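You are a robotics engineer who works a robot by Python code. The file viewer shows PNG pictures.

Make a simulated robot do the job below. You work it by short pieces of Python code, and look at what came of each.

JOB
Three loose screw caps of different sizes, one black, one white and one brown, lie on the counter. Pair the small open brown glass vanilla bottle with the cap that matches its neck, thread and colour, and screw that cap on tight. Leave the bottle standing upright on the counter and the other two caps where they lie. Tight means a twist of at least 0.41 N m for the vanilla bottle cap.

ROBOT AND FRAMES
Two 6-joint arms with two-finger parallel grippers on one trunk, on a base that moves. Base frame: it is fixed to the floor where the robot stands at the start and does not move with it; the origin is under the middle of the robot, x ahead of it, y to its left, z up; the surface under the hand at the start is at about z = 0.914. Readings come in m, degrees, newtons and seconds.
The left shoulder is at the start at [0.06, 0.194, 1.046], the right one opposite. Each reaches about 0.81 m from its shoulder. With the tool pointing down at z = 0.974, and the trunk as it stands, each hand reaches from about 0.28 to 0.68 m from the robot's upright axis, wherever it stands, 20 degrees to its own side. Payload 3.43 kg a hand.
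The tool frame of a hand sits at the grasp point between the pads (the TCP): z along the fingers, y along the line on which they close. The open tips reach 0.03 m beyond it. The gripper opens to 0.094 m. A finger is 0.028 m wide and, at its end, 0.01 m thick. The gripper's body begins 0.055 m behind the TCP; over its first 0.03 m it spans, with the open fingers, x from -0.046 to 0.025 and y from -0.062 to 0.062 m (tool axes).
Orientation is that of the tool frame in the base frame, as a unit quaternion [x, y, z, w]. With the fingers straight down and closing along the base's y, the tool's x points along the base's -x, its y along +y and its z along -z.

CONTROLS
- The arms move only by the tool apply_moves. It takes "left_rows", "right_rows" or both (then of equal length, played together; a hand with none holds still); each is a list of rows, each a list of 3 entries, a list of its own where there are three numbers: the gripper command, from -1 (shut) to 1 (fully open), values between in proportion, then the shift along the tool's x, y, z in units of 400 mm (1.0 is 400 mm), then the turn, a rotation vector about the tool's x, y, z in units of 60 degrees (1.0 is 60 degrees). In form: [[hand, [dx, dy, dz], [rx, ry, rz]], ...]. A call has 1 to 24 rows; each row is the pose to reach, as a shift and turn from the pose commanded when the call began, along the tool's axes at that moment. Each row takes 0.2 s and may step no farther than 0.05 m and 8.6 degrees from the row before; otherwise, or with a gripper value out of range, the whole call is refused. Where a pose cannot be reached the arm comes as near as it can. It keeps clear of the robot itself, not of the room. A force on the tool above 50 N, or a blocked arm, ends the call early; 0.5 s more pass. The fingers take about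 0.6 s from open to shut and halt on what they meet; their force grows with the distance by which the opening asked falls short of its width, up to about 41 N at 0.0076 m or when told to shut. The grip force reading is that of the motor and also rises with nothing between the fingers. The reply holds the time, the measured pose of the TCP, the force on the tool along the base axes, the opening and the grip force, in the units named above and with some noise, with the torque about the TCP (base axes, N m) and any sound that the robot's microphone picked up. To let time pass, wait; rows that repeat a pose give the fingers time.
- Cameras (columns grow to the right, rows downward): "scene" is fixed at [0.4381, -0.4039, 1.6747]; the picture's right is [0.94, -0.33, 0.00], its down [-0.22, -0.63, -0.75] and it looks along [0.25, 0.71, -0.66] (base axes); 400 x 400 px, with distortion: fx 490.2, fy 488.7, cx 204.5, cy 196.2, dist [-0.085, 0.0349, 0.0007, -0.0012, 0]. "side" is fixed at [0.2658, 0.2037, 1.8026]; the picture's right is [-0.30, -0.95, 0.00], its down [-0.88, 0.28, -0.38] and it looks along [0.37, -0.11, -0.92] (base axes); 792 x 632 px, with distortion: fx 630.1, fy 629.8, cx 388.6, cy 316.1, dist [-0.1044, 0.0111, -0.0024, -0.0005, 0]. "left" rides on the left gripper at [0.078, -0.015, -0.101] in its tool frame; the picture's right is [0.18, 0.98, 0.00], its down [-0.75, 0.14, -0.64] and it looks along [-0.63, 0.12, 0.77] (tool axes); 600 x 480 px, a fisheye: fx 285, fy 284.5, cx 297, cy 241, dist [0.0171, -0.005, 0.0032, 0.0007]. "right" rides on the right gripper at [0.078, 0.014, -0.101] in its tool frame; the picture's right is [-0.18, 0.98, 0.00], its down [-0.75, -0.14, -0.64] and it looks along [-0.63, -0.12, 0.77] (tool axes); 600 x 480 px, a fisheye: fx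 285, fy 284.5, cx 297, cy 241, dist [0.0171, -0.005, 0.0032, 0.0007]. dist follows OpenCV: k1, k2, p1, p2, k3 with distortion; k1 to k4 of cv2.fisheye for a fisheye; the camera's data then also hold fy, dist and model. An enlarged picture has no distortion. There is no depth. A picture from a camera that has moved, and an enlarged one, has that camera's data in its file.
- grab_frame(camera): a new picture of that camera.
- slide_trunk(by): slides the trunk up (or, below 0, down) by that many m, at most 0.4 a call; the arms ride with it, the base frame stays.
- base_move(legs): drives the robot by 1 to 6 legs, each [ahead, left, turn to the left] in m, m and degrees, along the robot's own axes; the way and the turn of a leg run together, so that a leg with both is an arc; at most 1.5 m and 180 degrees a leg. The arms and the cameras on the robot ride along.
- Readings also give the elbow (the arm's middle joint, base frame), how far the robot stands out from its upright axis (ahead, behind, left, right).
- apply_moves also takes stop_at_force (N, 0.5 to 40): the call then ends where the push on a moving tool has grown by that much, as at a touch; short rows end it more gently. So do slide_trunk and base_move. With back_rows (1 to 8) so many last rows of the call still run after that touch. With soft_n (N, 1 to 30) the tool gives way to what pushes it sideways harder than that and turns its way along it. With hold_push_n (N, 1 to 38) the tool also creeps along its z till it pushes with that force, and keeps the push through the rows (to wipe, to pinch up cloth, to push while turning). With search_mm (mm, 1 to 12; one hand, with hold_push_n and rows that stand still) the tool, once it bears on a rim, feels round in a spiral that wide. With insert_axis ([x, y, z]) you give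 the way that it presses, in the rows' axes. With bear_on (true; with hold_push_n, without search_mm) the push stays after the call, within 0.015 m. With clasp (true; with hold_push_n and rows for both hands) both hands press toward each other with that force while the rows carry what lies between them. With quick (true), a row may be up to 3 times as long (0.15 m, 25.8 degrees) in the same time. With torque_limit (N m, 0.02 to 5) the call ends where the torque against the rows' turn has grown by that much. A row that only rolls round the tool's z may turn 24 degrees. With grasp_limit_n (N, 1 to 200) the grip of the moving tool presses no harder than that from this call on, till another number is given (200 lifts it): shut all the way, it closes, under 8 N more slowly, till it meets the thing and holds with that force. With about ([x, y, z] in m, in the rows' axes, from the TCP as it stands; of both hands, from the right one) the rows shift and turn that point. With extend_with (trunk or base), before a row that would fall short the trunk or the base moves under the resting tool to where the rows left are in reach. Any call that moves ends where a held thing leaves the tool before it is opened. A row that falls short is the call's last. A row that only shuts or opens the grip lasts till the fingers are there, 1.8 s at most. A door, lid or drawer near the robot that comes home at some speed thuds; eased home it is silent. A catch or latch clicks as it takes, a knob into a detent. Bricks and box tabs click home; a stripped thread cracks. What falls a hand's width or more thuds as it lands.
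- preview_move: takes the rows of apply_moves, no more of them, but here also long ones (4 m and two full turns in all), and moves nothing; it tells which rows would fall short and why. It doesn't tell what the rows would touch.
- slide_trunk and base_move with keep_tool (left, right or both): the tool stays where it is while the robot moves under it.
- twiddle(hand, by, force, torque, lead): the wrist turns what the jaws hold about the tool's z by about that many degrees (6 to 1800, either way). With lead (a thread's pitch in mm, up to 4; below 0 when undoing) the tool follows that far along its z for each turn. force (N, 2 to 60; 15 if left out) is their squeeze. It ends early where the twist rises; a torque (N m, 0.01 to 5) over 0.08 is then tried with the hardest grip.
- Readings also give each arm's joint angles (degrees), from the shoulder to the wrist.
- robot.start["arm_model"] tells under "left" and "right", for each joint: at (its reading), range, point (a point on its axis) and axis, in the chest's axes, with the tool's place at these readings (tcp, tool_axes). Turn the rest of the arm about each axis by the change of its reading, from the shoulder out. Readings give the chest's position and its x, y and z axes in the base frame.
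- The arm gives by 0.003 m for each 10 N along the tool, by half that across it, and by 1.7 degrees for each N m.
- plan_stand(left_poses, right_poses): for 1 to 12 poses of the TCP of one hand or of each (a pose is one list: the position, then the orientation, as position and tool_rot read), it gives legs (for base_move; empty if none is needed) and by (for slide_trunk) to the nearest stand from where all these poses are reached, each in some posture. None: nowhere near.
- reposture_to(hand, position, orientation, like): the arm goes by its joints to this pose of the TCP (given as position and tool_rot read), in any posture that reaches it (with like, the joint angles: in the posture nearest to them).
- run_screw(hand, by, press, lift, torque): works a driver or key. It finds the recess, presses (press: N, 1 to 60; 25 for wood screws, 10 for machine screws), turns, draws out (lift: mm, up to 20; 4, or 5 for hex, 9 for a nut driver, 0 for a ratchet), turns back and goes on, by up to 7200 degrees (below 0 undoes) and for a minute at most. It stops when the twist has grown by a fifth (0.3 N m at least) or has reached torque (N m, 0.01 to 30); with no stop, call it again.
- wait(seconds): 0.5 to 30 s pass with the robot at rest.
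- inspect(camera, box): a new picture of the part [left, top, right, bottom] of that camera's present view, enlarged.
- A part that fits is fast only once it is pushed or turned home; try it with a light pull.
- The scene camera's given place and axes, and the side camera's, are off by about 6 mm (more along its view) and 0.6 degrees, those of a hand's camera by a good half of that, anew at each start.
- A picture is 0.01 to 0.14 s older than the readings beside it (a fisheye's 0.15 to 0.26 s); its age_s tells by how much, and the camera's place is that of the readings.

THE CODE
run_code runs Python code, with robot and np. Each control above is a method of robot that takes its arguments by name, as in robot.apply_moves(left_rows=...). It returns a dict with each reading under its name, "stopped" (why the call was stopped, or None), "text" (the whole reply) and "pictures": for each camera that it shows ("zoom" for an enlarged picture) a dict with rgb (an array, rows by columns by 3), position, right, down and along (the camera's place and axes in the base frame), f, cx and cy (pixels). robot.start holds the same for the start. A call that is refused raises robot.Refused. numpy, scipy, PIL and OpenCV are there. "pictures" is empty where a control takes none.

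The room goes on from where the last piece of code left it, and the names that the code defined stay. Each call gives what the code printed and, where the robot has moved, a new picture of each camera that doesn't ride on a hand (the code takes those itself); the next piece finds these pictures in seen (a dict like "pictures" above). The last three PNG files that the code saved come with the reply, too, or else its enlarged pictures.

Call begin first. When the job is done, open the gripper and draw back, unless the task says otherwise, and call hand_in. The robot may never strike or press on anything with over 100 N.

Request:
begin()

```text
The code runs in /workdir/runs/start0.
time_s: 0.0
left_position: [0.3235, 0.2625, 1.2225]
left_tool_rot: [0.0, 1.0, 0.0, 0.0]
left_force: [0.8, 0.3, 0.2]
left_moment: [0.04, 0.0, -0.02]
left_grip_width: 0.094
left_finger_force: 0.1
left_joint angles: [-14.2, -7.2, 0.0, 91.7, -19.6, 99.9, 11.6]
left_elbow: [0.0578, 0.3066, 1.3485]
right_position: [0.406, -0.0907, 1.1945]
right_tool_rot: [0.0, 1.0, 0.0, 0.0]
right_force: [-0.7, 0.6, -0.1]
right_moment: [0.03, 0.02, 0.01]
right_grip_width: 0.0941
right_finger_force: 0.1
right_joint angles: [-32.4, 16.9, 0.0, 80.0, -16.9, 93.9, 32.8]
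right_elbow: [0.1667, -0.2308, 1.3427]
trunk travel left (down, up): [-0.475, 0.115]
robot x, y, heading: [0.0032, 0.0022, -0.1]
stands out: [0.455, 0.305, 0.371, 0.355]
chest position: [0.0002, -0.0003, 1.0462]
chest axes: [[1.0, 0.0, 0.0003], [0.0, 1.0, 0.0], [-0.0003, 0.0, 1.0]]
at 0 s; pictures: scene, side
```

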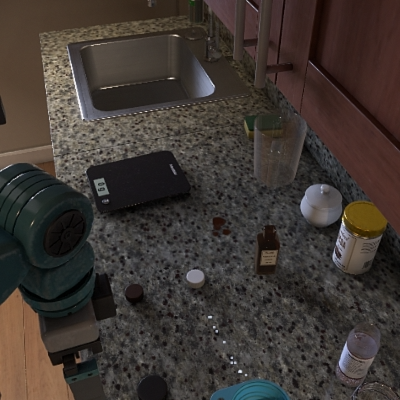

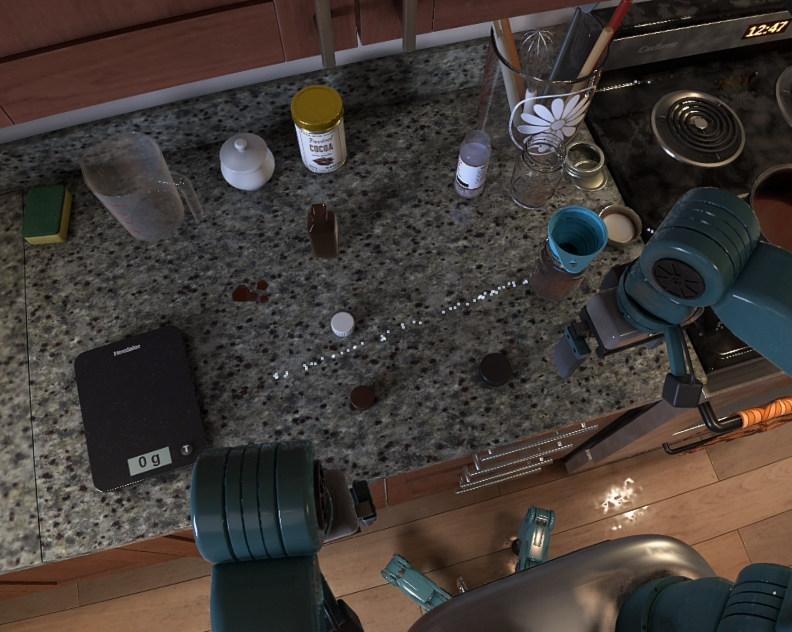

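```python
print(robot.start.keys())
print(robot.start['arm_model'])
from PIL import Image
r=robot.inspect(camera='scene',box=[230,210,310,290]); Image.fromarray(r['pictures']['zoom']['rgb']).save('a.png')
print({k:v for k,v in r['pictures']['zoom'].items() if k!='rgb'}, r['pictures']['zoom']['rgb'].shape)
r=robot.inspect(camera='side',box=[270,180,380,290]); Image.fromarray(r['pictures']['zoom']['rgb']).save('b.png')
r=robot.inspect(camera='side',box=[310,250,530,450]); Image.fromarray(r['pictures']['zoom']['rgb']).save('c.png')
```

```text
dict_keys(['stopped', 'text', 'time_s', 'left_position', 'left_tool_rot', 'left_force', 'left_moment', 'left_grip_width', 'left_finger_force', 'left_joint angles', 'left_elbow', 'right_position', 'right_tool_rot', 'right_force', 'right_moment', 'right_grip_width', 'right_finger_force', 'right_joint angles', 'right_elbow', 'trunk travel left (down, up)', 'robot x, y, heading', 'stands out', 'chest position', 'chest axes', 'pictures', 'arm_model'])
{'left': {'at': [-14.24, -7.18, 0.0, 91.7, -19.62, 99.9, 11.57], 'range': [[-129.0, 129.0], [-84.0, 118.0], [0.0, 0.0], [2.0, 147.0], [-164.0, 164.0], [-115.0, 115.0], [-172.0, 172.0]], 'point': [[0.0602, 0.1408, -0.1468], [0.0602, 0.1944, 0.0], [0.0487, 0.2296, 0.0881], [0.0554, 0.3054, 0.3006], [0.139, 0.3004, 0.3487], [0.3237, 0.2627, 0.3818], [0.3237, 0.2625, 0.3118]], 'axis': [[0.0002, 0.3429, 0.9394], [0.2458, 0.9105, -0.3324], [0.0, 0.0, 0.0], [0.2458, 0.9105, -0.3324], [-0.9649, 0.1972, -0.1734], [0.2005, 0.9797, -0.0018], [-0.0011, 0.002, 1.0]], 'slides': [False, False, False, False, False, False, False], 'tcp': [0.3239, 0.2622, 0.1768], 'tool_axes': [[-1.0, 0.0, -0.0011], [0.0, 1.0, -0.002], [0.0011, -0.002, -1.0]]}, 'right': {'at': [-32.39, 16.92, 0.0, 80.02, -16.85, 93.94, 32.83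], 'range': [[-129.0, 129.0], [-84.0, 118.0], [0.0, 0.0], [2.0, 147.0], [-164.0, 164.0], [-115.0, 115.0], [-172.0, 172.0]], 'point': [[0.0602, -0.1408, -0.1468], [0.0602, -0.1944, 0.0], [0.0838, -0.2117, 0.091], [0.1669, -0.2319, 0.2999], [0.246, -0.193, 0.3395], [0.4064, -0.0894, 0.3526], [0.4063, -0.0894, 0.2826]], 'axis': [[-0.0002, 0.3429, -0.9394], [-0.5357, 0.7932, 0.2897], [0.0, 0.0, 0.0], [-0.5357, 0.7932, 0.2897], [0.8382, 0.541, 0.0686], [-0.5423, 0.8402, 0.0005], [-0.0004, 0.0003, -1.0]], 'slides': [False, False, False, False, False, False, False], 'tcp': [0.4063, -0.0894, 0.1476], 'tool_axes': [[-1.0, -0.0002, 0.0004], [-0.0002, 1.0, 0.0003], [-0.0004, 0.0003, -1.0]]}}
{'position': array([ 0.4381, -0.4039,  1.6747]), 'right': array([ 0.9432, -0.3322,  0.    ]), 'down': array([-0.2205, -0.6262, -0.7478]), 'along': array([ 0.2484,  0.7054, -0.6639]), 'f': 2423.6, 'cx': -126.0, 'cy': -68.5, 'age_s': 0.123} (400, 400, 3)
at 0 s; pictures: a.png, b.png, c.png
```

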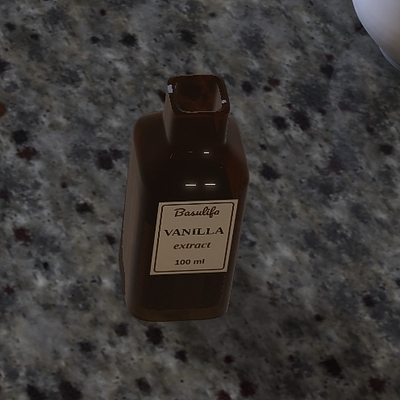

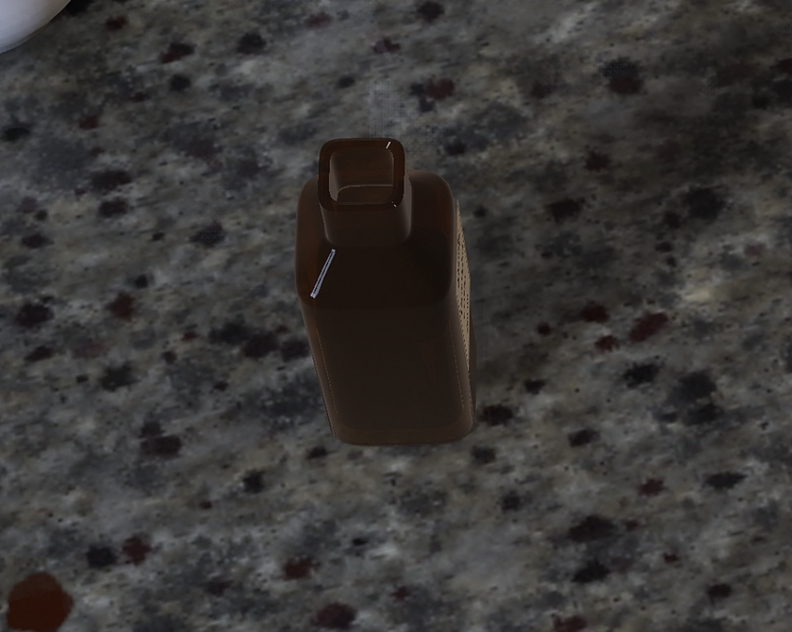

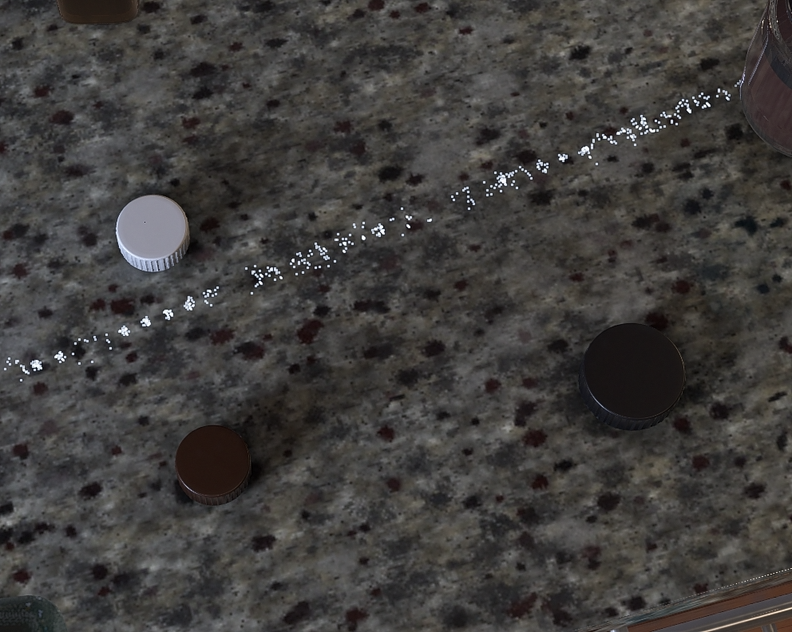

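```python
import cv2
from scipy.spatial.transform import Rotation as R
def ray(p,u,v):
    if 'dist' in p and p.get('dist') is not None:
        K=np.array([[p['f'],0,p['cx']],[0,p.get('fy',p['f']),p['cy']],[0,0,1.]])
        pt=np.array([[[u,v]]],float)
        if 'fish' in str(p.get('model')):
            x,y=cv2.fisheye.undistortPoints(pt,K,np.array(p['dist'],float))[0,0]
        else:
            x,y=cv2.undistortPoints(pt,K,np.array(p['dist'],float))[0,0]
    else:
        x=(u-p['cx'])/p['f'];y=(v-p['cy'])/p['f']
    d=np.array(p['right'])*x+np.array(p['down'])*y+np.array(p['along'])
    return np.array(p['position'],float),d/np.linalg.norm(d)
def onz(p,u,v,z):
    o,d=ray(p,u,v); return o+d*(z-o[2])/d[2]
def tri(rs):
    A=np.zeros((3,3));b=np.zeros(3)
    for o,d in rs:
        M=np.eye(3)-np.outer(d,d);A+=M;b+=M@o
    x=np.linalg.solve(A,b)
    return x,[round(float(np.linalg.norm(np.cross(x-o,d))),4) for o,d in rs]
def proj(p,X):
    X=np.atleast_2d(X)-np.array(p['position'])
    c=np.stack([X@np.array(p['right']),X@np.array(p['down']),X@np.array(p['along'])],1)
    if 'dist' in p and p.get('dist') is not None:
        K=np.array([[p['f'],0,p['cx']],[0,p.get('fy',p['f']),p['cy']],[0,0,1.]])
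        if 'fish' in str(p.get('model')):
            return cv2.fisheye.projectPoints(c[None],np.zeros(3),np.zeros(3),K,np.array(p['dist'],float))[0][0]
        return cv2.projectPoints(c,np.zeros(3),np.zeros(3),K,np.array(p['dist'],float))[0][:,0]
    return np.stack([c[:,0]/c[:,2]*p['f']+p['cx'],c[:,1]/c[:,2]*p['f']+p['cy']],1)
def zoom(cam,box,name=None):
    p=robot.inspect(camera=cam,box=[int(b) for b in box])['pictures']['zoom']
    if name: Image.fromarray(p['rgb']).save(name)
    return p
np.set_printoptions(precision=4,suppress=True)
za=zoom('scene',[230,210,310,290]); zb=zoom('side',[270,180,380,290]); zc=zoom('side',[310,250,530,450])
zd=zoom('scene',[115,240,215,340],'d.png')
print(tri([ray(za,197,93),ray(zb,362,173)]))
print({k:v for k,v in robot.start['pictures']['side'].items() if k!='rgb'})
for n,(u,v,r_) in dict(w=(152,227,36),br=(213,460,38),bk=(633,372,52)).items():
    for z in (0.925,0.93):
        print(n,onz(zc,u,v,z),np.linalg.norm(onz(zc,u-r_,v,z)-onz(zc,u+r_,v,z)))
```

```text
(array([0.7604, 0.1538, 1.0309]), [0.0017, 0.0017])
{'position': array([0.2658, 0.2037, 1.8026]), 'right': array([-0.2993, -0.9541,  0.    ]), 'down': array([-0.8812,  0.2765, -0.3834]), 'along': array([ 0.3658, -0.1148, -0.9236]), 'f': 630.1, 'cx': 388.6, 'cy': 316.1, 'fy': 629.8, 'dist': array([-0.1044,  0.0111, -0.0024, -0.0005,  0.    ]), 'model': 'radial', 'age_s': 0.116}
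w [0.6245 0.1635 0.925 ] 0.03457032032035509
w [0.6225 0.1638 0.93  ] 0.03437336088370766
br [0.5055 0.1683 0.925 ] 0.03479043285774827
br [0.5041 0.1685 0.93  ] 0.03459221936152133
bk [ 0.4873 -0.0305  0.925 ] 0.04846086452943238
bk [ 0.4861 -0.0291  0.93  ] 0.04818476571146614
at 0 s; pictures: d.png
```

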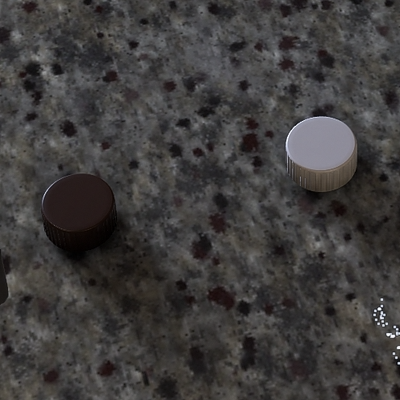

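```python
S=robot.start['pictures']['side'];C=robot.start['pictures']['scene']
for n,uv in dict(e1=(0,568),e2=(390,476),e3=(660,405),sugar=(247,170),cocoa=(323,155),jug=(155,215),scale1=(178,327),scale2=(205,455),scale3=(95,490),scale4=(75,355),clear=(468,185),jar=(533,188),funnel=(550,280),wall=(400,95),spill=(250,292)).items():
    print(n,onz(S,*uv,0.914))
print('handle',tri([ray(S,328,66),ray(C,260,86)]),tri([ray(S,328,66),ray(C,238,58)]))
print('cocoa top',tri([ray(S,317,105),ray(C,365,216)]))
print('sugar top',tri([ray(S,241,144),ray(C,324,188)]))
print(zb['f'])
print('neck',onz(zb,319,173,1.031),onz(zb,405,173,1.031),onz(zb,362,139,1.031),onz(zb,362,208,1.031))
print('body base',onz(zb,330,440,0.914),onz(zb,476,438,0.914))
z1=zoom('side',[322,304,362,344],'a.png');z2=zoom('side',[342,378,382,418],'b.png');z3=zoom('side',[420,100,640,310],'c.png')
```

```text
e1 [0.4174 0.7184 0.914 ]
e2 [0.3871 0.1636 0.914 ]
e3 [ 0.362  -0.2459  0.914 ]
sugar [0.9477 0.2431 0.914 ]
cocoa [0.9379 0.1111 0.914 ]
jug [0.9075 0.4097 0.914 ]
scale1 [0.6968 0.4068 0.914 ]
scale2 [0.4918 0.4056 0.914 ]
scale3 [0.4874 0.5681 0.914 ]
scale4 [0.6991 0.5698 0.914 ]
clear [ 0.8054 -0.1055  0.914 ]
jar [ 0.7677 -0.2087  0.914 ]
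funnel [ 0.6002 -0.1678  0.914 ]
wall [ 1.025  -0.0563  0.914 ]
spill [0.7211 0.2873 0.914 ]
handle (array([0.7042, 0.1258, 1.3519]), [0.0008, 0.0008]) (array([0.6705, 0.1324, 1.3918]), [0.0029, 0.0029])
cocoa top (array([0.9334, 0.1096, 1.0474]), [0.0022, 0.0022])
sugar top (array([0.925 , 0.2377, 1.0143]), [0.0027, 0.0027])
3593.0
neck [0.7616 0.1639 1.031 ] [0.7552 0.1434 1.031 ] [0.768  0.1511 1.031 ] [0.7486 0.1563 1.031 ]
body base [0.752 0.177 0.914] [0.7404 0.138  0.914 ]
at 0 s; pictures: a.png, b.png, c.png
```

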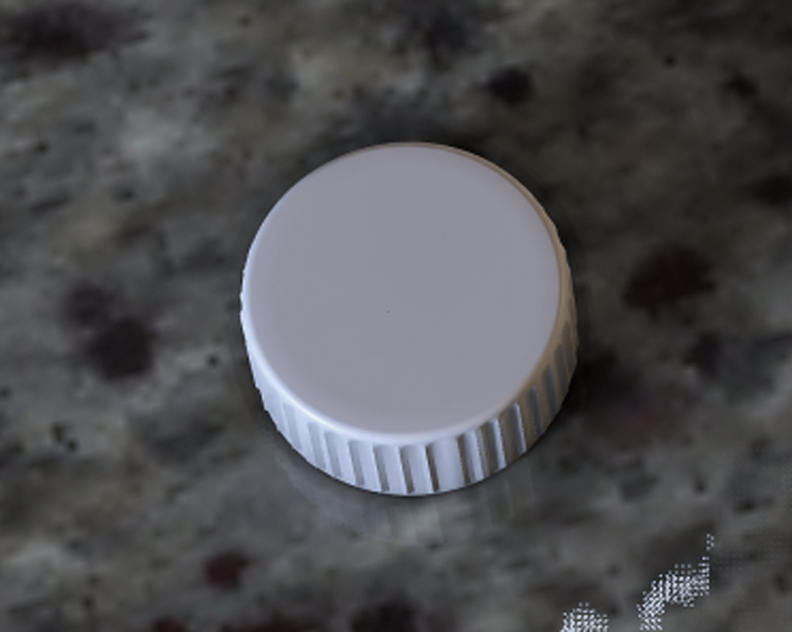

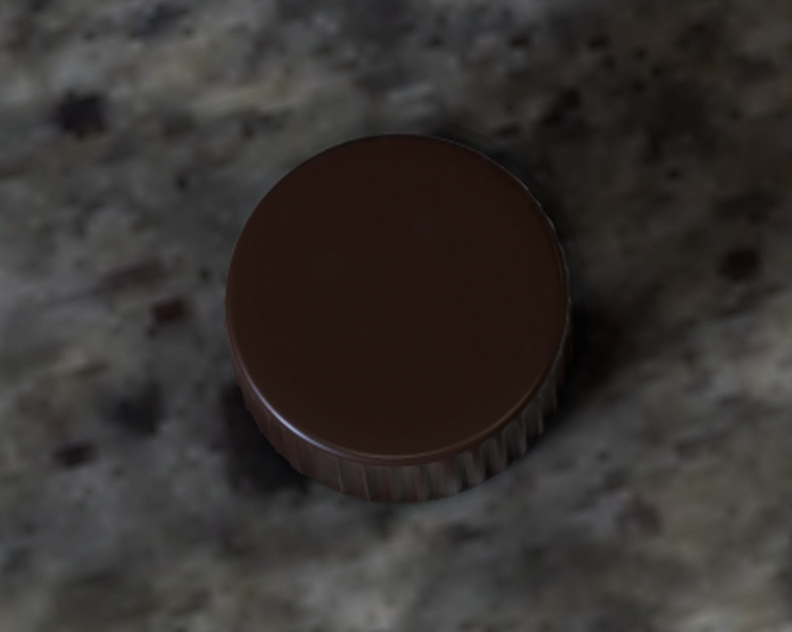

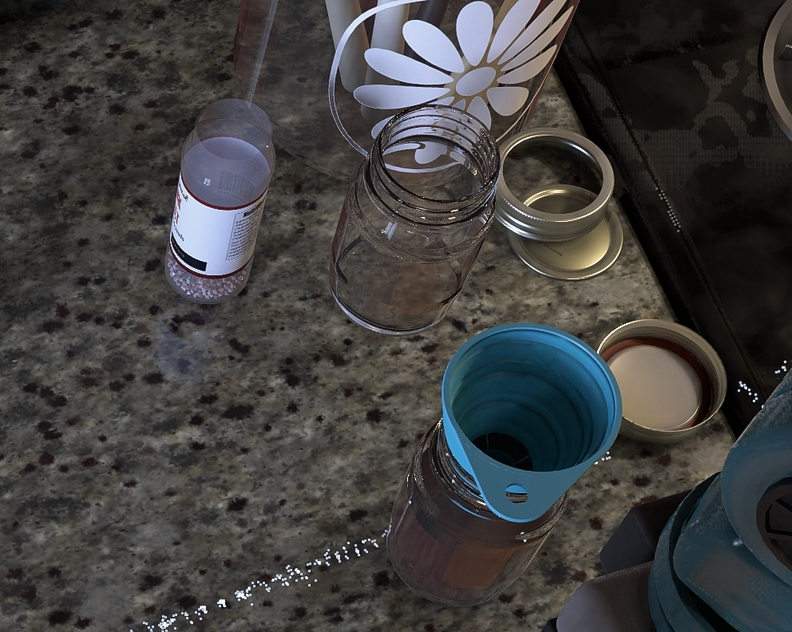

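```python
print(z1['f'],z2['f'])
print(tri([ray(z1,405,293),ray(zd,321,143)]),tri([ray(z2,397,298),ray(zd,78,201)]))
for z in (0.93,):
    print('w',np.linalg.norm(onz(z1,241,295,z)-onz(z1,571,290,z)),'br',np.linalg.norm(onz(z2,226,300,z)-onz(z2,569,296,z)))
print(onz(z2,397,298,0.93),onz(z2,397,503,0.914),onz(z2,397,463,0.93))
h1=zoom('side',[270,0,450,120],'a.png');h2=zoom('scene',[190,0,330,140],'b.png')
```

```text
9022.4 9022.4
(array([0.6191, 0.1645, 0.9402]), [0.001, 0.001]) (array([0.5009, 0.1692, 0.9411]), [0.0002, 0.0002])
w 0.03440029669690885 br 0.03409275665757937
[0.5037 0.1687 0.93  ] [0.4878 0.1741 0.914 ] [0.4876 0.1735 0.93  ]
at 0 s; pictures: a.png, b.png
```

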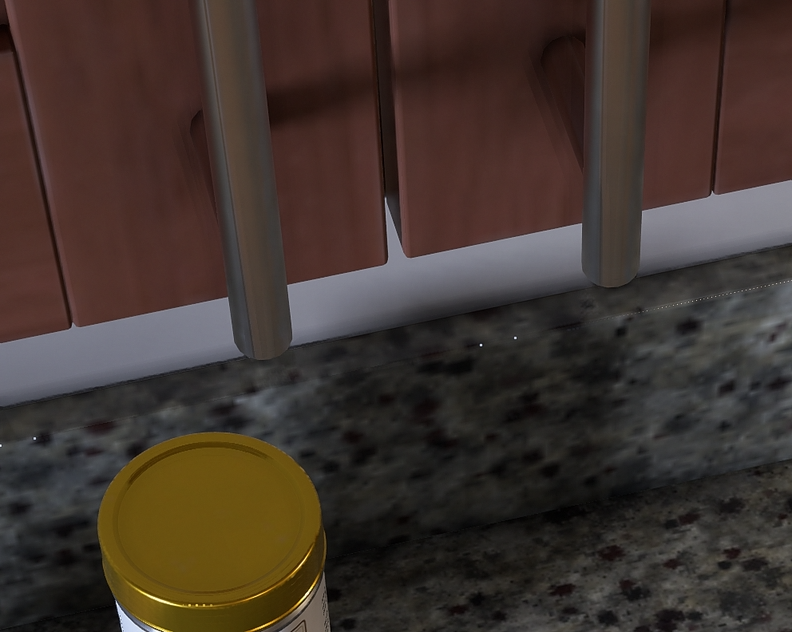

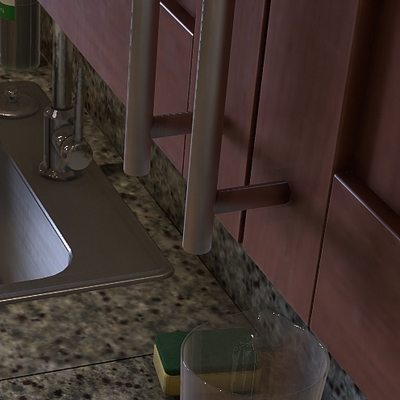

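```python
print(tri([ray(h1,262,347),ray(h2,137,172)]),tri([ray(h1,611,275),ray(h2,197,248)]))
print(tri([ray(h1,385,263),ray(h2,186,178)]),tri([ray(h1,713,193),ray(h2,309,326)]))
for h in ('left','right'):
    p=robot.grab_frame(camera=h)['pictures'][h]; Image.fromarray(p['rgb']).save(h+'.png')
```

```text
(array([0.6708, 0.1316, 1.391 ]), [0.0026, 0.0026]) (array([0.6684, 0.0592, 1.3904]), [0.0024, 0.0024])
(array([0.6808, 0.1033, 1.3978]), [0.0046, 0.0046]) (array([0.7059, 0.0226, 1.3666]), [0.0016, 0.0016])
at 0 s; pictures: left.png, right.png
```

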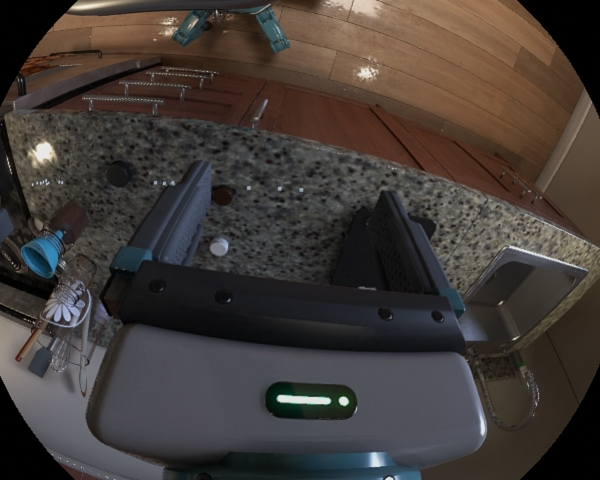

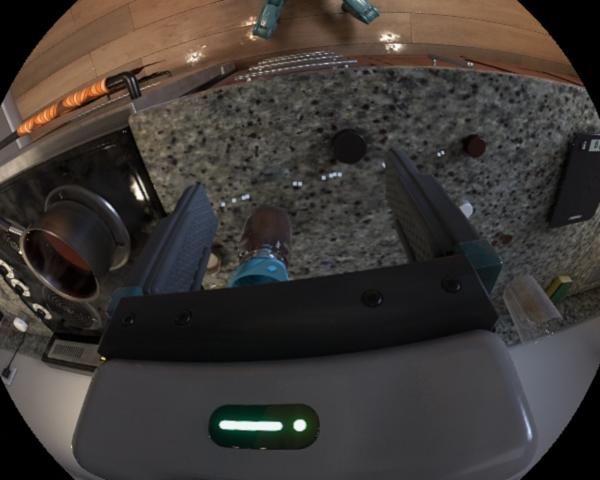

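```python
def ori(zdir,xdir):
    z=np.array(zdir,float);z/=np.linalg.norm(z);x=np.array(xdir,float);x-=z*(x@z);x/=np.linalg.norm(x)
    return R.from_matrix(np.stack([x,np.cross(z,x),z],1))
def side_ori(head,pitch):
    h,p=np.radians([head,pitch]);return ori([np.cos(h)*np.cos(p),np.sin(h)*np.cos(p),-np.sin(p)],[0,0,1])
def down_ori(yaw): # yaw 0: camera toward -x
    a=np.radians(yaw);return ori([0,0,-1],[-np.cos(a),-np.sin(a),0])
def P(p,r): return list(map(float,p))+list(map(float,r.as_quat()))
L=[P([0.76,0.154,0.965],side_ori(-16.6,15)),P([0.66,0.184,0.995],side_ori(-16.6,15)),P([0.49,0.14,0.965],side_ori(-60,15))]
Rr=[P([0.502,0.169,0.947],down_ori(30)),P([0.49,0.14,1.05],down_ori(30)),P([0.49,0.14,1.10],down_ori(30))]
print(robot.plan_stand(left_poses=L,right_poses=Rr)['text'])
print(robot.plan_stand(left_poses=L)['text'])
print(onz(S,392,565,0.05),onz(S,540,510,0.05))
a=zoom('side',[540,170,790,420],'a.png');b=zoom('scene',[0,160,200,400],'b.png')
```

```text
legs: [[0.0, 0.15, 0.0]]
by: 0.1
legs: [[0.0, 0.0, -15.0]]
by: 0.0
[0.2803 0.1896 0.05  ] [ 0.2925 -0.2354  0.05  ]
at 0 s; pictures: scene, side, a.png, b.png
```

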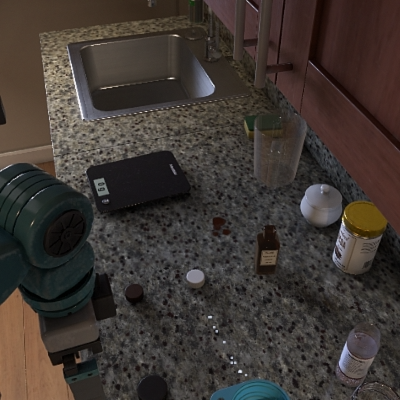

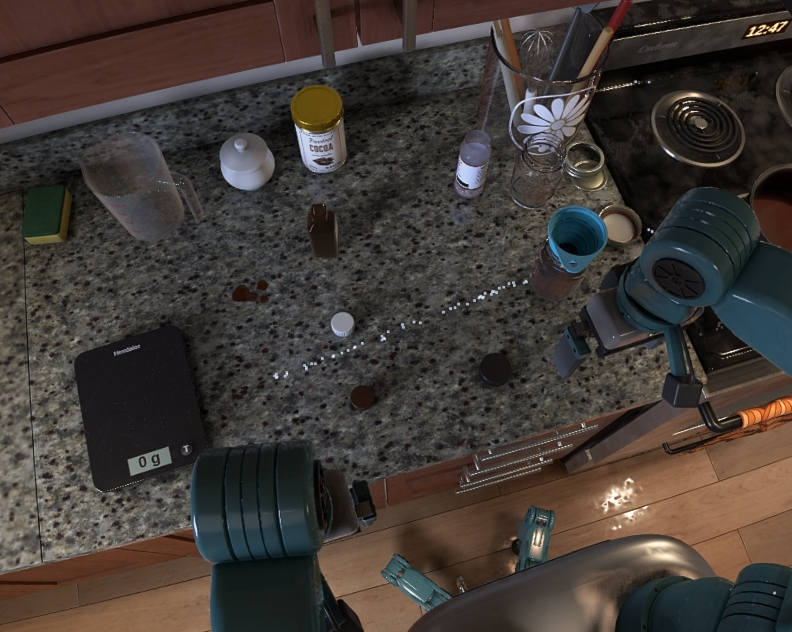

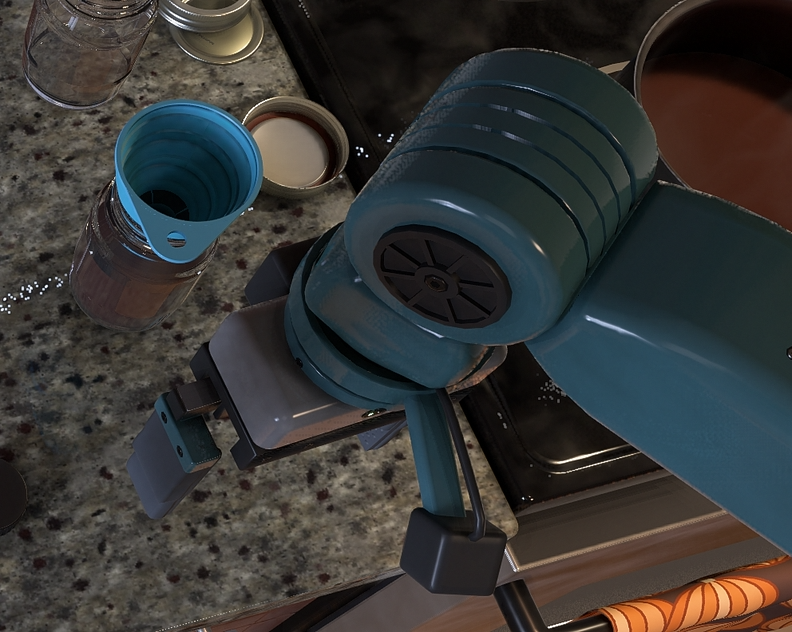

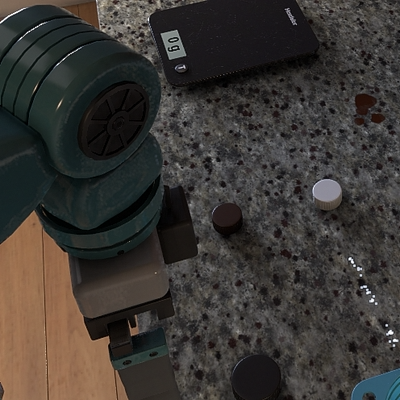

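```python
r=robot.base_move(legs=[[0.0,0.15,0.0]]);print(r['stopped'])
r=robot.slide_trunk(by=0.08);print(r['text'])
st=r
def pose(h,r=None):
    r=r or st
    return np.array(r[h+'_position'],float),R.from_quat(r[h+'_tool_rot'])
def mkrows(p0,r0,wps,g,step=0.03,ang=7.0,hold=0):
    rows=[];pp,rp=p0,r0
    for p1,r1 in wps:
        p1=np.array(p1,float)
        rv=(rp.inv()*r1).as_rotvec()
        n=int(max(1,np.ceil(np.linalg.norm(p1-pp)/step),np.ceil(np.degrees(np.linalg.norm(rv))/ang)))
        for i in range(1,n+1):
            t=i/n;p=pp+(p1-pp)*t;rr=rp*R.from_rotvec(rv*t)
            rows.append([g,(r0.inv().apply(p-p0)/0.4).tolist(),(np.degrees((r0.inv()*rr).as_rotvec())/60).tolist()])
        pp,rp=p1,r1
    rows+= [rows[-1]]*hold
    return rows
def prev(h,wps,g=1):
    p0,r0=pose(h)
    rows=mkrows(p0,r0,wps,g,step=0.08,ang=20)
    return robot.preview_move(**{h+'_rows':rows})['text']
print(prev('left',[([0.50,0.30,1.15],side_ori(-16.6,45)),([0.62,0.196,1.03],side_ori(-16.6,15)),([0.76,0.154,0.965],side_ori(-16.6,15)),([0.76,0.154,1.0],side_ori(-16.6,15)),([0.49,0.14,1.0],side_ori(-60,15)),([0.49,0.14,0.965],side_ori(-60,15))]))
print(prev('right',[([0.502,0.169,1.05],down_ori(30)),([0.502,0.169,0.947],down_ori(30))]))
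```

```text
None
time_s: 4.8
left_position: [0.3236, 0.4131, 1.3029]
left_tool_rot: [0.0, 1.0, 0.0, 0.0]
left_force: [-0.6, -0.5, -0.3]
left_moment: [-0.02, 0.02, 0.03]
left_grip_width: 0.094
left_finger_force: 0.1
left_joint angles: [-14.3, -7.2, 0.0, 91.7, -19.6, 99.9, 11.6]
left_elbow: [0.0533, 0.452, 1.4228]
right_position: [0.4056, 0.0613, 1.2743]
right_tool_rot: [0.0, 1.0, 0.0, 0.0]
right_force: [0.0, -0.1, -0.6]
right_moment: [0.0, -0.01, 0.0]
right_grip_width: 0.0941
right_finger_force: 0.1
right_joint angles: [-32.4, 16.9, 0.0, 80.2, -16.9, 93.8, 32.9]
right_elbow: [0.1656, -0.082, 1.4226]
trunk travel left (down, up): [-0.555, 0.035]
robot x, y, heading: [-0.0002, 0.1535, 0.1]
stands out: [0.456, 0.299, 0.372, 0.354]
chest position: [-0.0003, 0.15, 1.126]
chest axes: [[1.0, -0.0002, -0.0003], [0.0002, 1.0, -0.0003], [0.0003, 0.0003, 1.0]]
left hand would fall short: row 9, 10, 11, 12, 17, 18, 19 (row 9: joint 6 at its end (1 is at the shoulder); short by 0.015 m and 10.0 degrees; another posture of the arm reaches the last pose; with extend_with the robot looks for a place from which the rows are in reach)
every row is in reach
at 5 s; pictures: scene, side
```

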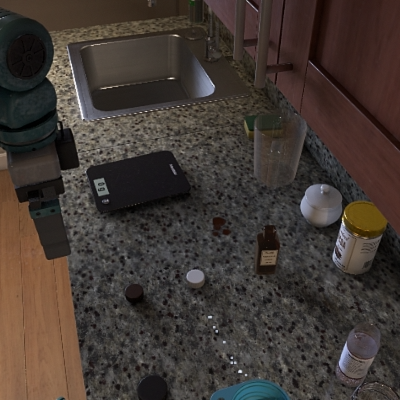

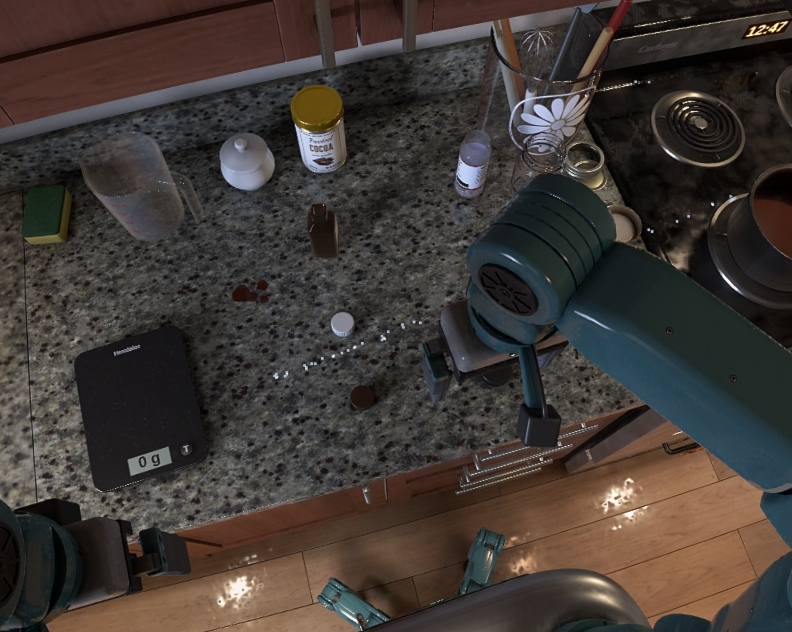

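```python
from scipy.optimize import least_squares
AM=robot.start['arm_model']
def fk(h,q,chest):
    m=AM[h];Rm=np.eye(3);t=np.zeros(3);pts=[]
    for i in range(7):
        p=np.array(m['point'][i]);pts.append(Rm@p+t+chest)
        a=np.array(m['axis'][i])
        if np.linalg.norm(a)<.5: continue
        Ri=R.from_rotvec(a/np.linalg.norm(a)*np.radians(q[i]-m['at'][i])).as_matrix()
        t=t+Rm@(p-Ri@p);Rm=Rm@Ri
    T=np.array(m['tool_axes']).T
    return Rm@np.array(m['tcp'])+t+chest,R.from_matrix(Rm@T),np.array(pts)
idx=[0,1,3,4,5,6]
def ik(h,p,r,chest,q0):
    rg=np.array(AM[h]['range'])[idx]
    def f(x):
        q=np.zeros(7);q[idx]=x;pp,rr,_=fk(h,q,chest)
        return np.r_[pp-p,0.3*(rr*r.inv()).as_rotvec()]
    s=least_squares(f,np.clip(np.array(q0,float)[idx],rg[:,0]+.01,rg[:,1]-.01),bounds=(rg[:,0],rg[:,1]))
    q=np.zeros(7);q[idx]=s.x;return q,np.linalg.norm(s.fun)
def allik(h,p,r,chest,n=14):
    rg=np.array(AM[h]['range']);out=[];rs=np.random.RandomState(0)
    for k in range(n):
        q0=rs.uniform(rg[:,0],rg[:,1]);q0[:4]=AM[h]['at'][:4]
        q,e=ik(h,np.array(p),r,chest,q0)
        if e<1e-3 and not any(np.abs(q-o).max()<2 for o in out): out.append(q)
    return out
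ch=np.array(st['chest position'])
print(fk('left',st['left_joint angles'],ch)[0])
for p,hd,pt in [([0.66,0.184,0.99],-16.6,15),([0.76,0.154,0.965],-16.6,15),([0.6,0.15,1.0],-40,15),([0.49,0.14,0.965],-60,15),([0.49,0.14,0.965],-80,15)]:
    for flip in (0,180):
        r_=side_ori(hd,pt)*R.from_euler('z',flip,degrees=True)
        print(p,hd,pt,flip,[ (q.round(0).tolist(),fk('left',q,ch)[2][3].round(2).tolist()) for q in allik('left',p,r_,ch)])
```

```text
[0.3235 0.4119 1.303 ]
[0.66, 0.184, 0.99] -16.6 15 0 [([-10.0, 58.0, 0.0, 102.0, -1.0, -51.0, 160.0], [0.34, 0.35, 1.27])]
[0.66, 0.184, 0.99] -16.6 15 180 [([-10.0, 58.0, 0.0, 102.0, -1.0, -51.0, -20.0], [0.34, 0.35, 1.27])]
[0.76, 0.154, 0.965] -16.6 15 0 [([-10.0, 74.0, 0.0, 67.0, -1.0, -32.0, 160.0], [0.37, 0.31, 1.19])]
[0.76, 0.154, 0.965] -16.6 15 180 [([-10.0, 74.0, 0.0, 67.0, -1.0, -32.0, -20.0], [0.37, 0.31, 1.19])]
[0.6, 0.15, 1.0] -40 15 0 [([-6.0, 52.0, 0.0, 110.0, 146.0, 48.0, -6.0], [0.33, 0.38, 1.29])]
[0.6, 0.15, 1.0] -40 15 180 [([-6.0, 52.0, 0.0, 110.0, -34.0, -48.0, -6.0], [0.33, 0.38, 1.29])]
[0.49, 0.14, 0.965] -60 15 0 [([1.0, 53.0, 0.0, 123.0, 121.0, 56.0, -7.0], [0.33, 0.41, 1.28])]
[0.49, 0.14, 0.965] -60 15 180 [([1.0, 53.0, 0.0, 123.0, -59.0, -56.0, -7.0], [0.33, 0.41, 1.28])]
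[0.49, 0.14, 0.965] -80 15 0 [([4.0, 55.0, 0.0, 108.0, -94.0, -55.0, -163.0], [0.34, 0.42, 1.26]), ([4.0, 55.0, 0.0, 108.0, 86.0, 55.0, 17.0], [0.34, 0.42, 1.26])]
[0.49, 0.14, 0.965] -80 15 180 [([4.0, 55.0, 0.0, 108.0, 86.0, 55.0, -163.0], [0.34, 0.42, 1.26]), ([4.0, 55.0, 0.0, 108.0, -94.0, -55.0, 17.0], [0.34, 0.42, 1.26])]
at 5 s; pictures: none, as the robot has not moved
```

```python
for p,hd in [([0.53,0.08,0.965],-25),([0.53,0.08,0.965],-35),([0.53,0.08,0.965],-45),([0.52,0.11,0.965],-35),([0.52,0.11,0.965],-45),([0.52,0.11,0.965],-55),([0.50,0.14,0.965],-45),([0.52,0.11,1.0],-45)]:
    for dz in (0,-0.06):
        q,e=ik('left',np.array(p),side_ori(hd,15),ch+[0,0,dz],[-10,58,0,102,-1,-51,160])
        print(p,hd,dz,q.round(0),round(e,4),fk('left',q,ch+[0,0,dz])[2][[3,5]].round(2).tolist())
for p in ([0.52,0.11,1.05],[0.52,0.11,1.10],[0.502,0.169,0.947]):
    for yaw in (0,45,90):
        q,e=ik('right',np.array(p),down_ori(yaw),ch,st['right_joint angles']);print(p,yaw,q.round(0),round(e,4),fk('right',q,ch)[2][[3,5]].round(2).tolist())
```

```text
[0.53, 0.08, 0.965] -25 0 [-25.  62.   0. 121.   6. -70. 161.] 0.0 [[0.33, 0.27, 1.28], [0.35, 0.16, 1.02]]
[0.53, 0.08, 0.965] -25 -0.06 [-28.  52.   0. 124.  10. -63. 160.] 0.0 [[0.3, 0.28, 1.27], [0.35, 0.16, 1.02]]
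[0.53, 0.08, 0.965] -35 0 [-19.  60.   0. 121. -10. -65. 162.] 0.0 [[0.34, 0.3, 1.28], [0.37, 0.19, 1.02]]
[0.53, 0.08, 0.965] -35 -0.06 [-22.  50.   0. 124.  -7. -58. 163.] 0.0 [[0.31, 0.31, 1.27], [0.37, 0.19, 1.02]]
[0.53, 0.08, 0.965] -45 0 [-14.  59.   0. 118. -26. -59. 165.] 0.0 [[0.34, 0.33, 1.28], [0.39, 0.22, 1.02]]
[0.53, 0.08, 0.965] -45 -0.06 [-17.  49.   0. 121. -25. -52. 169.] 0.0 [[0.31, 0.34, 1.26], [0.39, 0.22, 1.02]]
[0.52, 0.11, 0.965] -35 0 [-14.  58.   0. 125. -14. -67. 161.] 0.0 [[0.34, 0.33, 1.28], [0.36, 0.22, 1.02]]
[0.52, 0.11, 0.965] -35 -0.06 [-18.  47.   0. 129. -11. -60. 163.] 0.0 [[0.3, 0.34, 1.27], [0.36, 0.22, 1.02]]
[0.52, 0.11, 0.965] -45 0 [ -9.  56.   0. 123. -30. -61. 165.] 0.0 [[0.34, 0.35, 1.28], [0.38, 0.25, 1.02]]
[0.52, 0.11, 0.965] -45 -0.06 [-13.  46.   0. 126. -29. -54. 168.] 0.0 [[0.31, 0.36, 1.27], [0.38, 0.25, 1.02]]
[0.52, 0.11, 0.965] -55 0 [ -5.  56.   0. 118. -48. -55. 172.] 0.0 [[0.34, 0.37, 1.28], [0.41, 0.27, 1.02]]
[0.52, 0.11, 0.965] -55 -0.06 [ -9.  47.   0. 123. -43. -52. 172.] 0.0155 [[0.31, 0.37, 1.26], [0.39, 0.27, 1.01]]
[0.5, 0.14, 0.965] -45 0 [ -4.  54.   0. 129. -34. -64. 162.] 0.0 [[0.34, 0.38, 1.28], [0.36, 0.28, 1.02]]
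[0.5, 0.14, 0.965] -45 -0.06 [ -8.  43.   0. 132. -32. -57. 167.] 0.0 [[0.3, 0.38, 1.28], [0.36, 0.28, 1.02]]
[0.52, 0.11, 1.0] -45 0 [-11.  50.   0. 125. -29. -57. 167.] 0.0 [[0.32, 0.36, 1.31], [0.38, 0.25, 1.05]]
[0.52, 0.11, 1.0] -45 -0.06 [-15.  40.   0. 127. -28. -49. 171.] 0.0 [[0.28, 0.36, 1.29], [0.38, 0.25, 1.05]]
[0.52, 0.11, 1.05] 0 [-22.  44.   0.  81. -21.  64.  33.] 0.0 [[0.29, -0.03, 1.35], [0.52, 0.11, 1.26]]
[0.52, 0.11, 1.05] 45 [-22.  44.   0.  81. -21.  64. -12.] 0.0 [[0.29, -0.03, 1.35], [0.52, 0.11, 1.26]]
[0.52, 0.11, 1.05] 90 [-22.  44.   0.  81. -21.  64. -57.] 0.0 [[0.29, -0.03, 1.35], [0.52, 0.11, 1.26]]
[0.52, 0.11, 1.1] 0 [-24.  42.   0.  76. -19.  72.  32.] 0.0 [[0.28, -0.03, 1.36], [0.52, 0.11, 1.31]]
[0.52, 0.11, 1.1] 45 [-24.  42.   0.  76. -19.  72. -13.] 0.0 [[0.28, -0.03, 1.36], [0.52, 0.11, 1.31]]
[0.52, 0.11, 1.1] 90 [-24.  42.   0.  76. -19.  72. -58.] 0.0 [[0.28, -0.03, 1.36], [0.52, 0.11, 1.31]]
[0.502, 0.169, 0.947] 0 [-25.  56.   0.  85. -24.  50.  42.] 0.0 [[0.32, 0.02, 1.31], [0.5, 0.17, 1.15]]
[0.502, 0.169, 0.947] 45 [-25.  56.   0.  85. -24.  50.  -3.] 0.0 [[0.32, 0.02, 1.31], [0.5, 0.17, 1.15]]
[0.502, 0.169, 0.947] 90 [-25.  56.   0.  85. -24.  50. -48.] 0.0 [[0.32, 0.02, 1.31], [0.5, 0.17, 1.15]]
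at 5 s; pictures: none, as the robot has not moved
```

```python
cmd={h:pose(h) for h in ('left','right')}
cmd['left']=(cmd['left'][0],down_ori(0));cmd['right']=(cmd['right'][0],down_ori(0))
grip={'left':1.0,'right':1.0}
def show(r,h):
    print('t',r['time_s'],'stop',r['stopped'],'pos',r[h+'_position'],'F',r[h+'_force'],'M',r[h+'_moment'],'w',r[h+'_grip_width'],'gf',r[h+'_finger_force'],'q',r[h+'_joint angles'])
    known=('time_s','left_','right_','trunk travel','robot x','stands out','chest')
    ex=[l for l in r['text'].split('\n') if not l.startswith(known)]
    if ex: print('   ',ex)
def move(h,wps,g=None,step=0.03,ang=7.0,hold=0,quiet=False,**kw):
    global st
    if g is not None: grip[h]=g
    p0,r0=cmd[h]
    seq=[];pp,rp=p0,r0
    for p1,r1 in wps:
        p1=np.array(p1,float);r1=rp if r1 is None else r1
        rv=(rp.inv()*r1).as_rotvec()
        n=int(max(1,np.ceil(np.linalg.norm(p1-pp)/step-1e-6),np.ceil(np.degrees(np.linalg.norm(rv))/ang-1e-6)))
        seq+=[(pp+(p1-pp)*i/n,rp*R.from_rotvec(rv*i/n)) for i in range(1,n+1)]
        pp,rp=p1,r1
    seq+=[seq[-1]]*hold
    while seq:
        part,seq=seq[:24],seq[24:]
        p0,r0=cmd[h]
        rows=[[grip[h],(r0.inv().apply(p-p0)/0.4).tolist(),(np.degrees((r0.inv()*rr).as_rotvec())/60).tolist()] for p,rr in part]
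        st=robot.apply_moves(**{h+'_rows':rows},**kw)
        cmd[h]=part[-1]
        pm,rm=pose(h,st)
        err=np.linalg.norm(pm-cmd[h][0]);ea=np.degrees((rm*cmd[h][1].inv()).magnitude())
        if st['stopped'] or err>0.006 or ea>2.5 or 'hold_push_n' in kw:
            print('resync',err,ea);cmd[h]=(pm,rm);break
    if not quiet: show(st,h)
    return st
def shot(cam,name=None):
    p=robot.grab_frame(camera=cam)['pictures'][cam]
    if name: Image.fromarray(p['rgb']).save(name)
    return p
def zoomat(cam,X,half,name=None):
    p=shot(cam);u,v=proj(p,X)[0];H,W=p['rgb'].shape[:2];hv=half*H/W
    u=np.clip(u,half,W-half);v=np.clip(v,hv,H-hv)
    return zoom(cam,[u-half,v-hv,u+half,v+hv],name)
capP=np.array([0.502,0.169,0.932])
move('right',[([0.502,0.169,1.12],down_ori(45)),([0.502,0.169,1.01],None)],hold=2)
robot.wait(seconds=0.5)
f1=shot('right','a.png');k1=zoomat('right',capP,60,'b.png')
print(proj(k1,capP))
```

```text
t 7.9 stop None pos [0.5017, 0.168, 1.0091] F [-0.6, 0.1, 0.3] M [0.01, 0.03, -0.01] w 0.0941 gf 0.1 q [-27.3, 50.7, 0.0, 82.1, -20.9, 58.7, -4.9]
    ["right joints allow a turn about the tool's z of: [170.0, -160.0]"]
[[299.1464 318.3722]]
at 8 s; pictures: scene, side, a.png, b.png
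```

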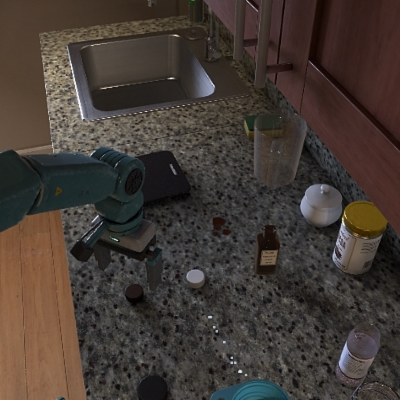

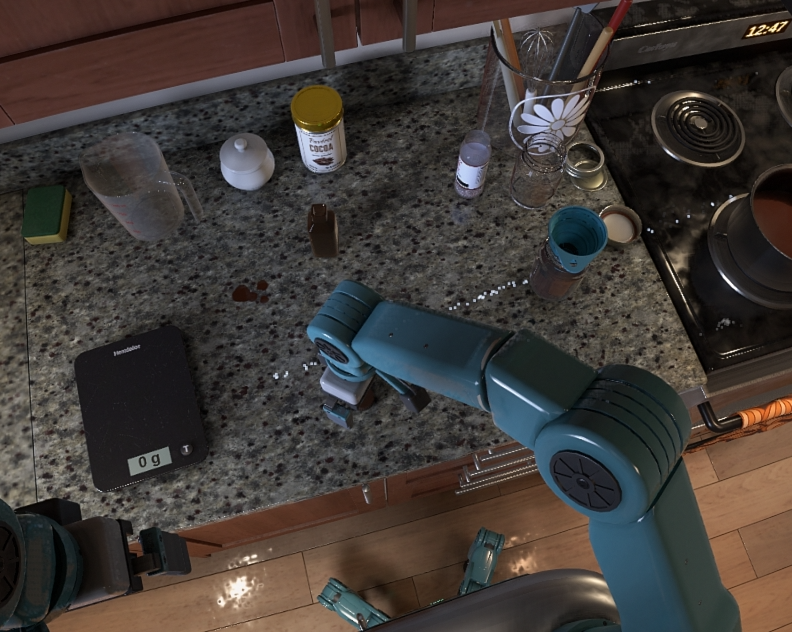

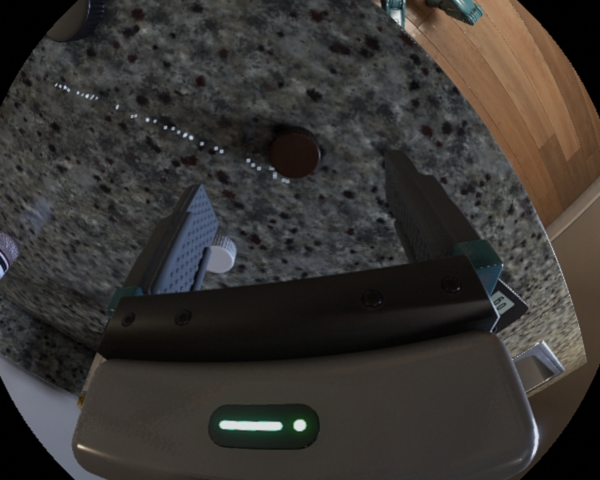

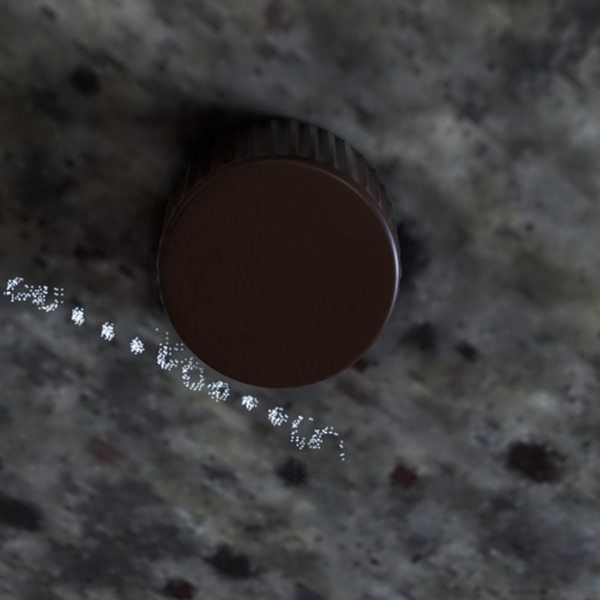

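```python
move('right',[([0.502,0.169,1.01],down_ori(135))],hold=2,ang=8);robot.wait(seconds=0.5)
k2=zoomat('right',capP,60,'a.png')
move('right',[([0.502,0.169,1.01],down_ori(45)),([0.502,0.169,1.01],down_ori(-45))],hold=2,ang=8);robot.wait(seconds=0.5)
k3=zoomat('right',capP,60,'b.png')
print(k1['position'],k2['position'],k3['position'])
```

```text
t 11.5 stop None pos [0.5011, 0.1684, 1.0093] F [0.8, 1.0, 0.4] M [0.02, 0.01, 0.02] w 0.0941 gf 0.1 q [-27.5, 50.6, 0.0, 82.1, -21.0, 58.8, -94.8]
    ["right joints allow a turn about the tool's z of: [260.0, -70.0]"]
t 17.7 stop None pos [0.5029, 0.1687, 1.0101] F [-0.6, 1.3, -0.5] M [0.01, 0.02, -0.01] w 0.0941 gf 0.1 q [-27.4, 50.5, 0.0, 82.2, -20.7, 58.7, 85.0]
    ["right joints allow a turn about the tool's z of: [80.0, -250.0]"]
[0.4364 0.1223 1.1095] [0.5465 0.1036 1.1106] [0.4567 0.2326 1.1106]
at 18 s; pictures: scene, side, a.png, b.png
```

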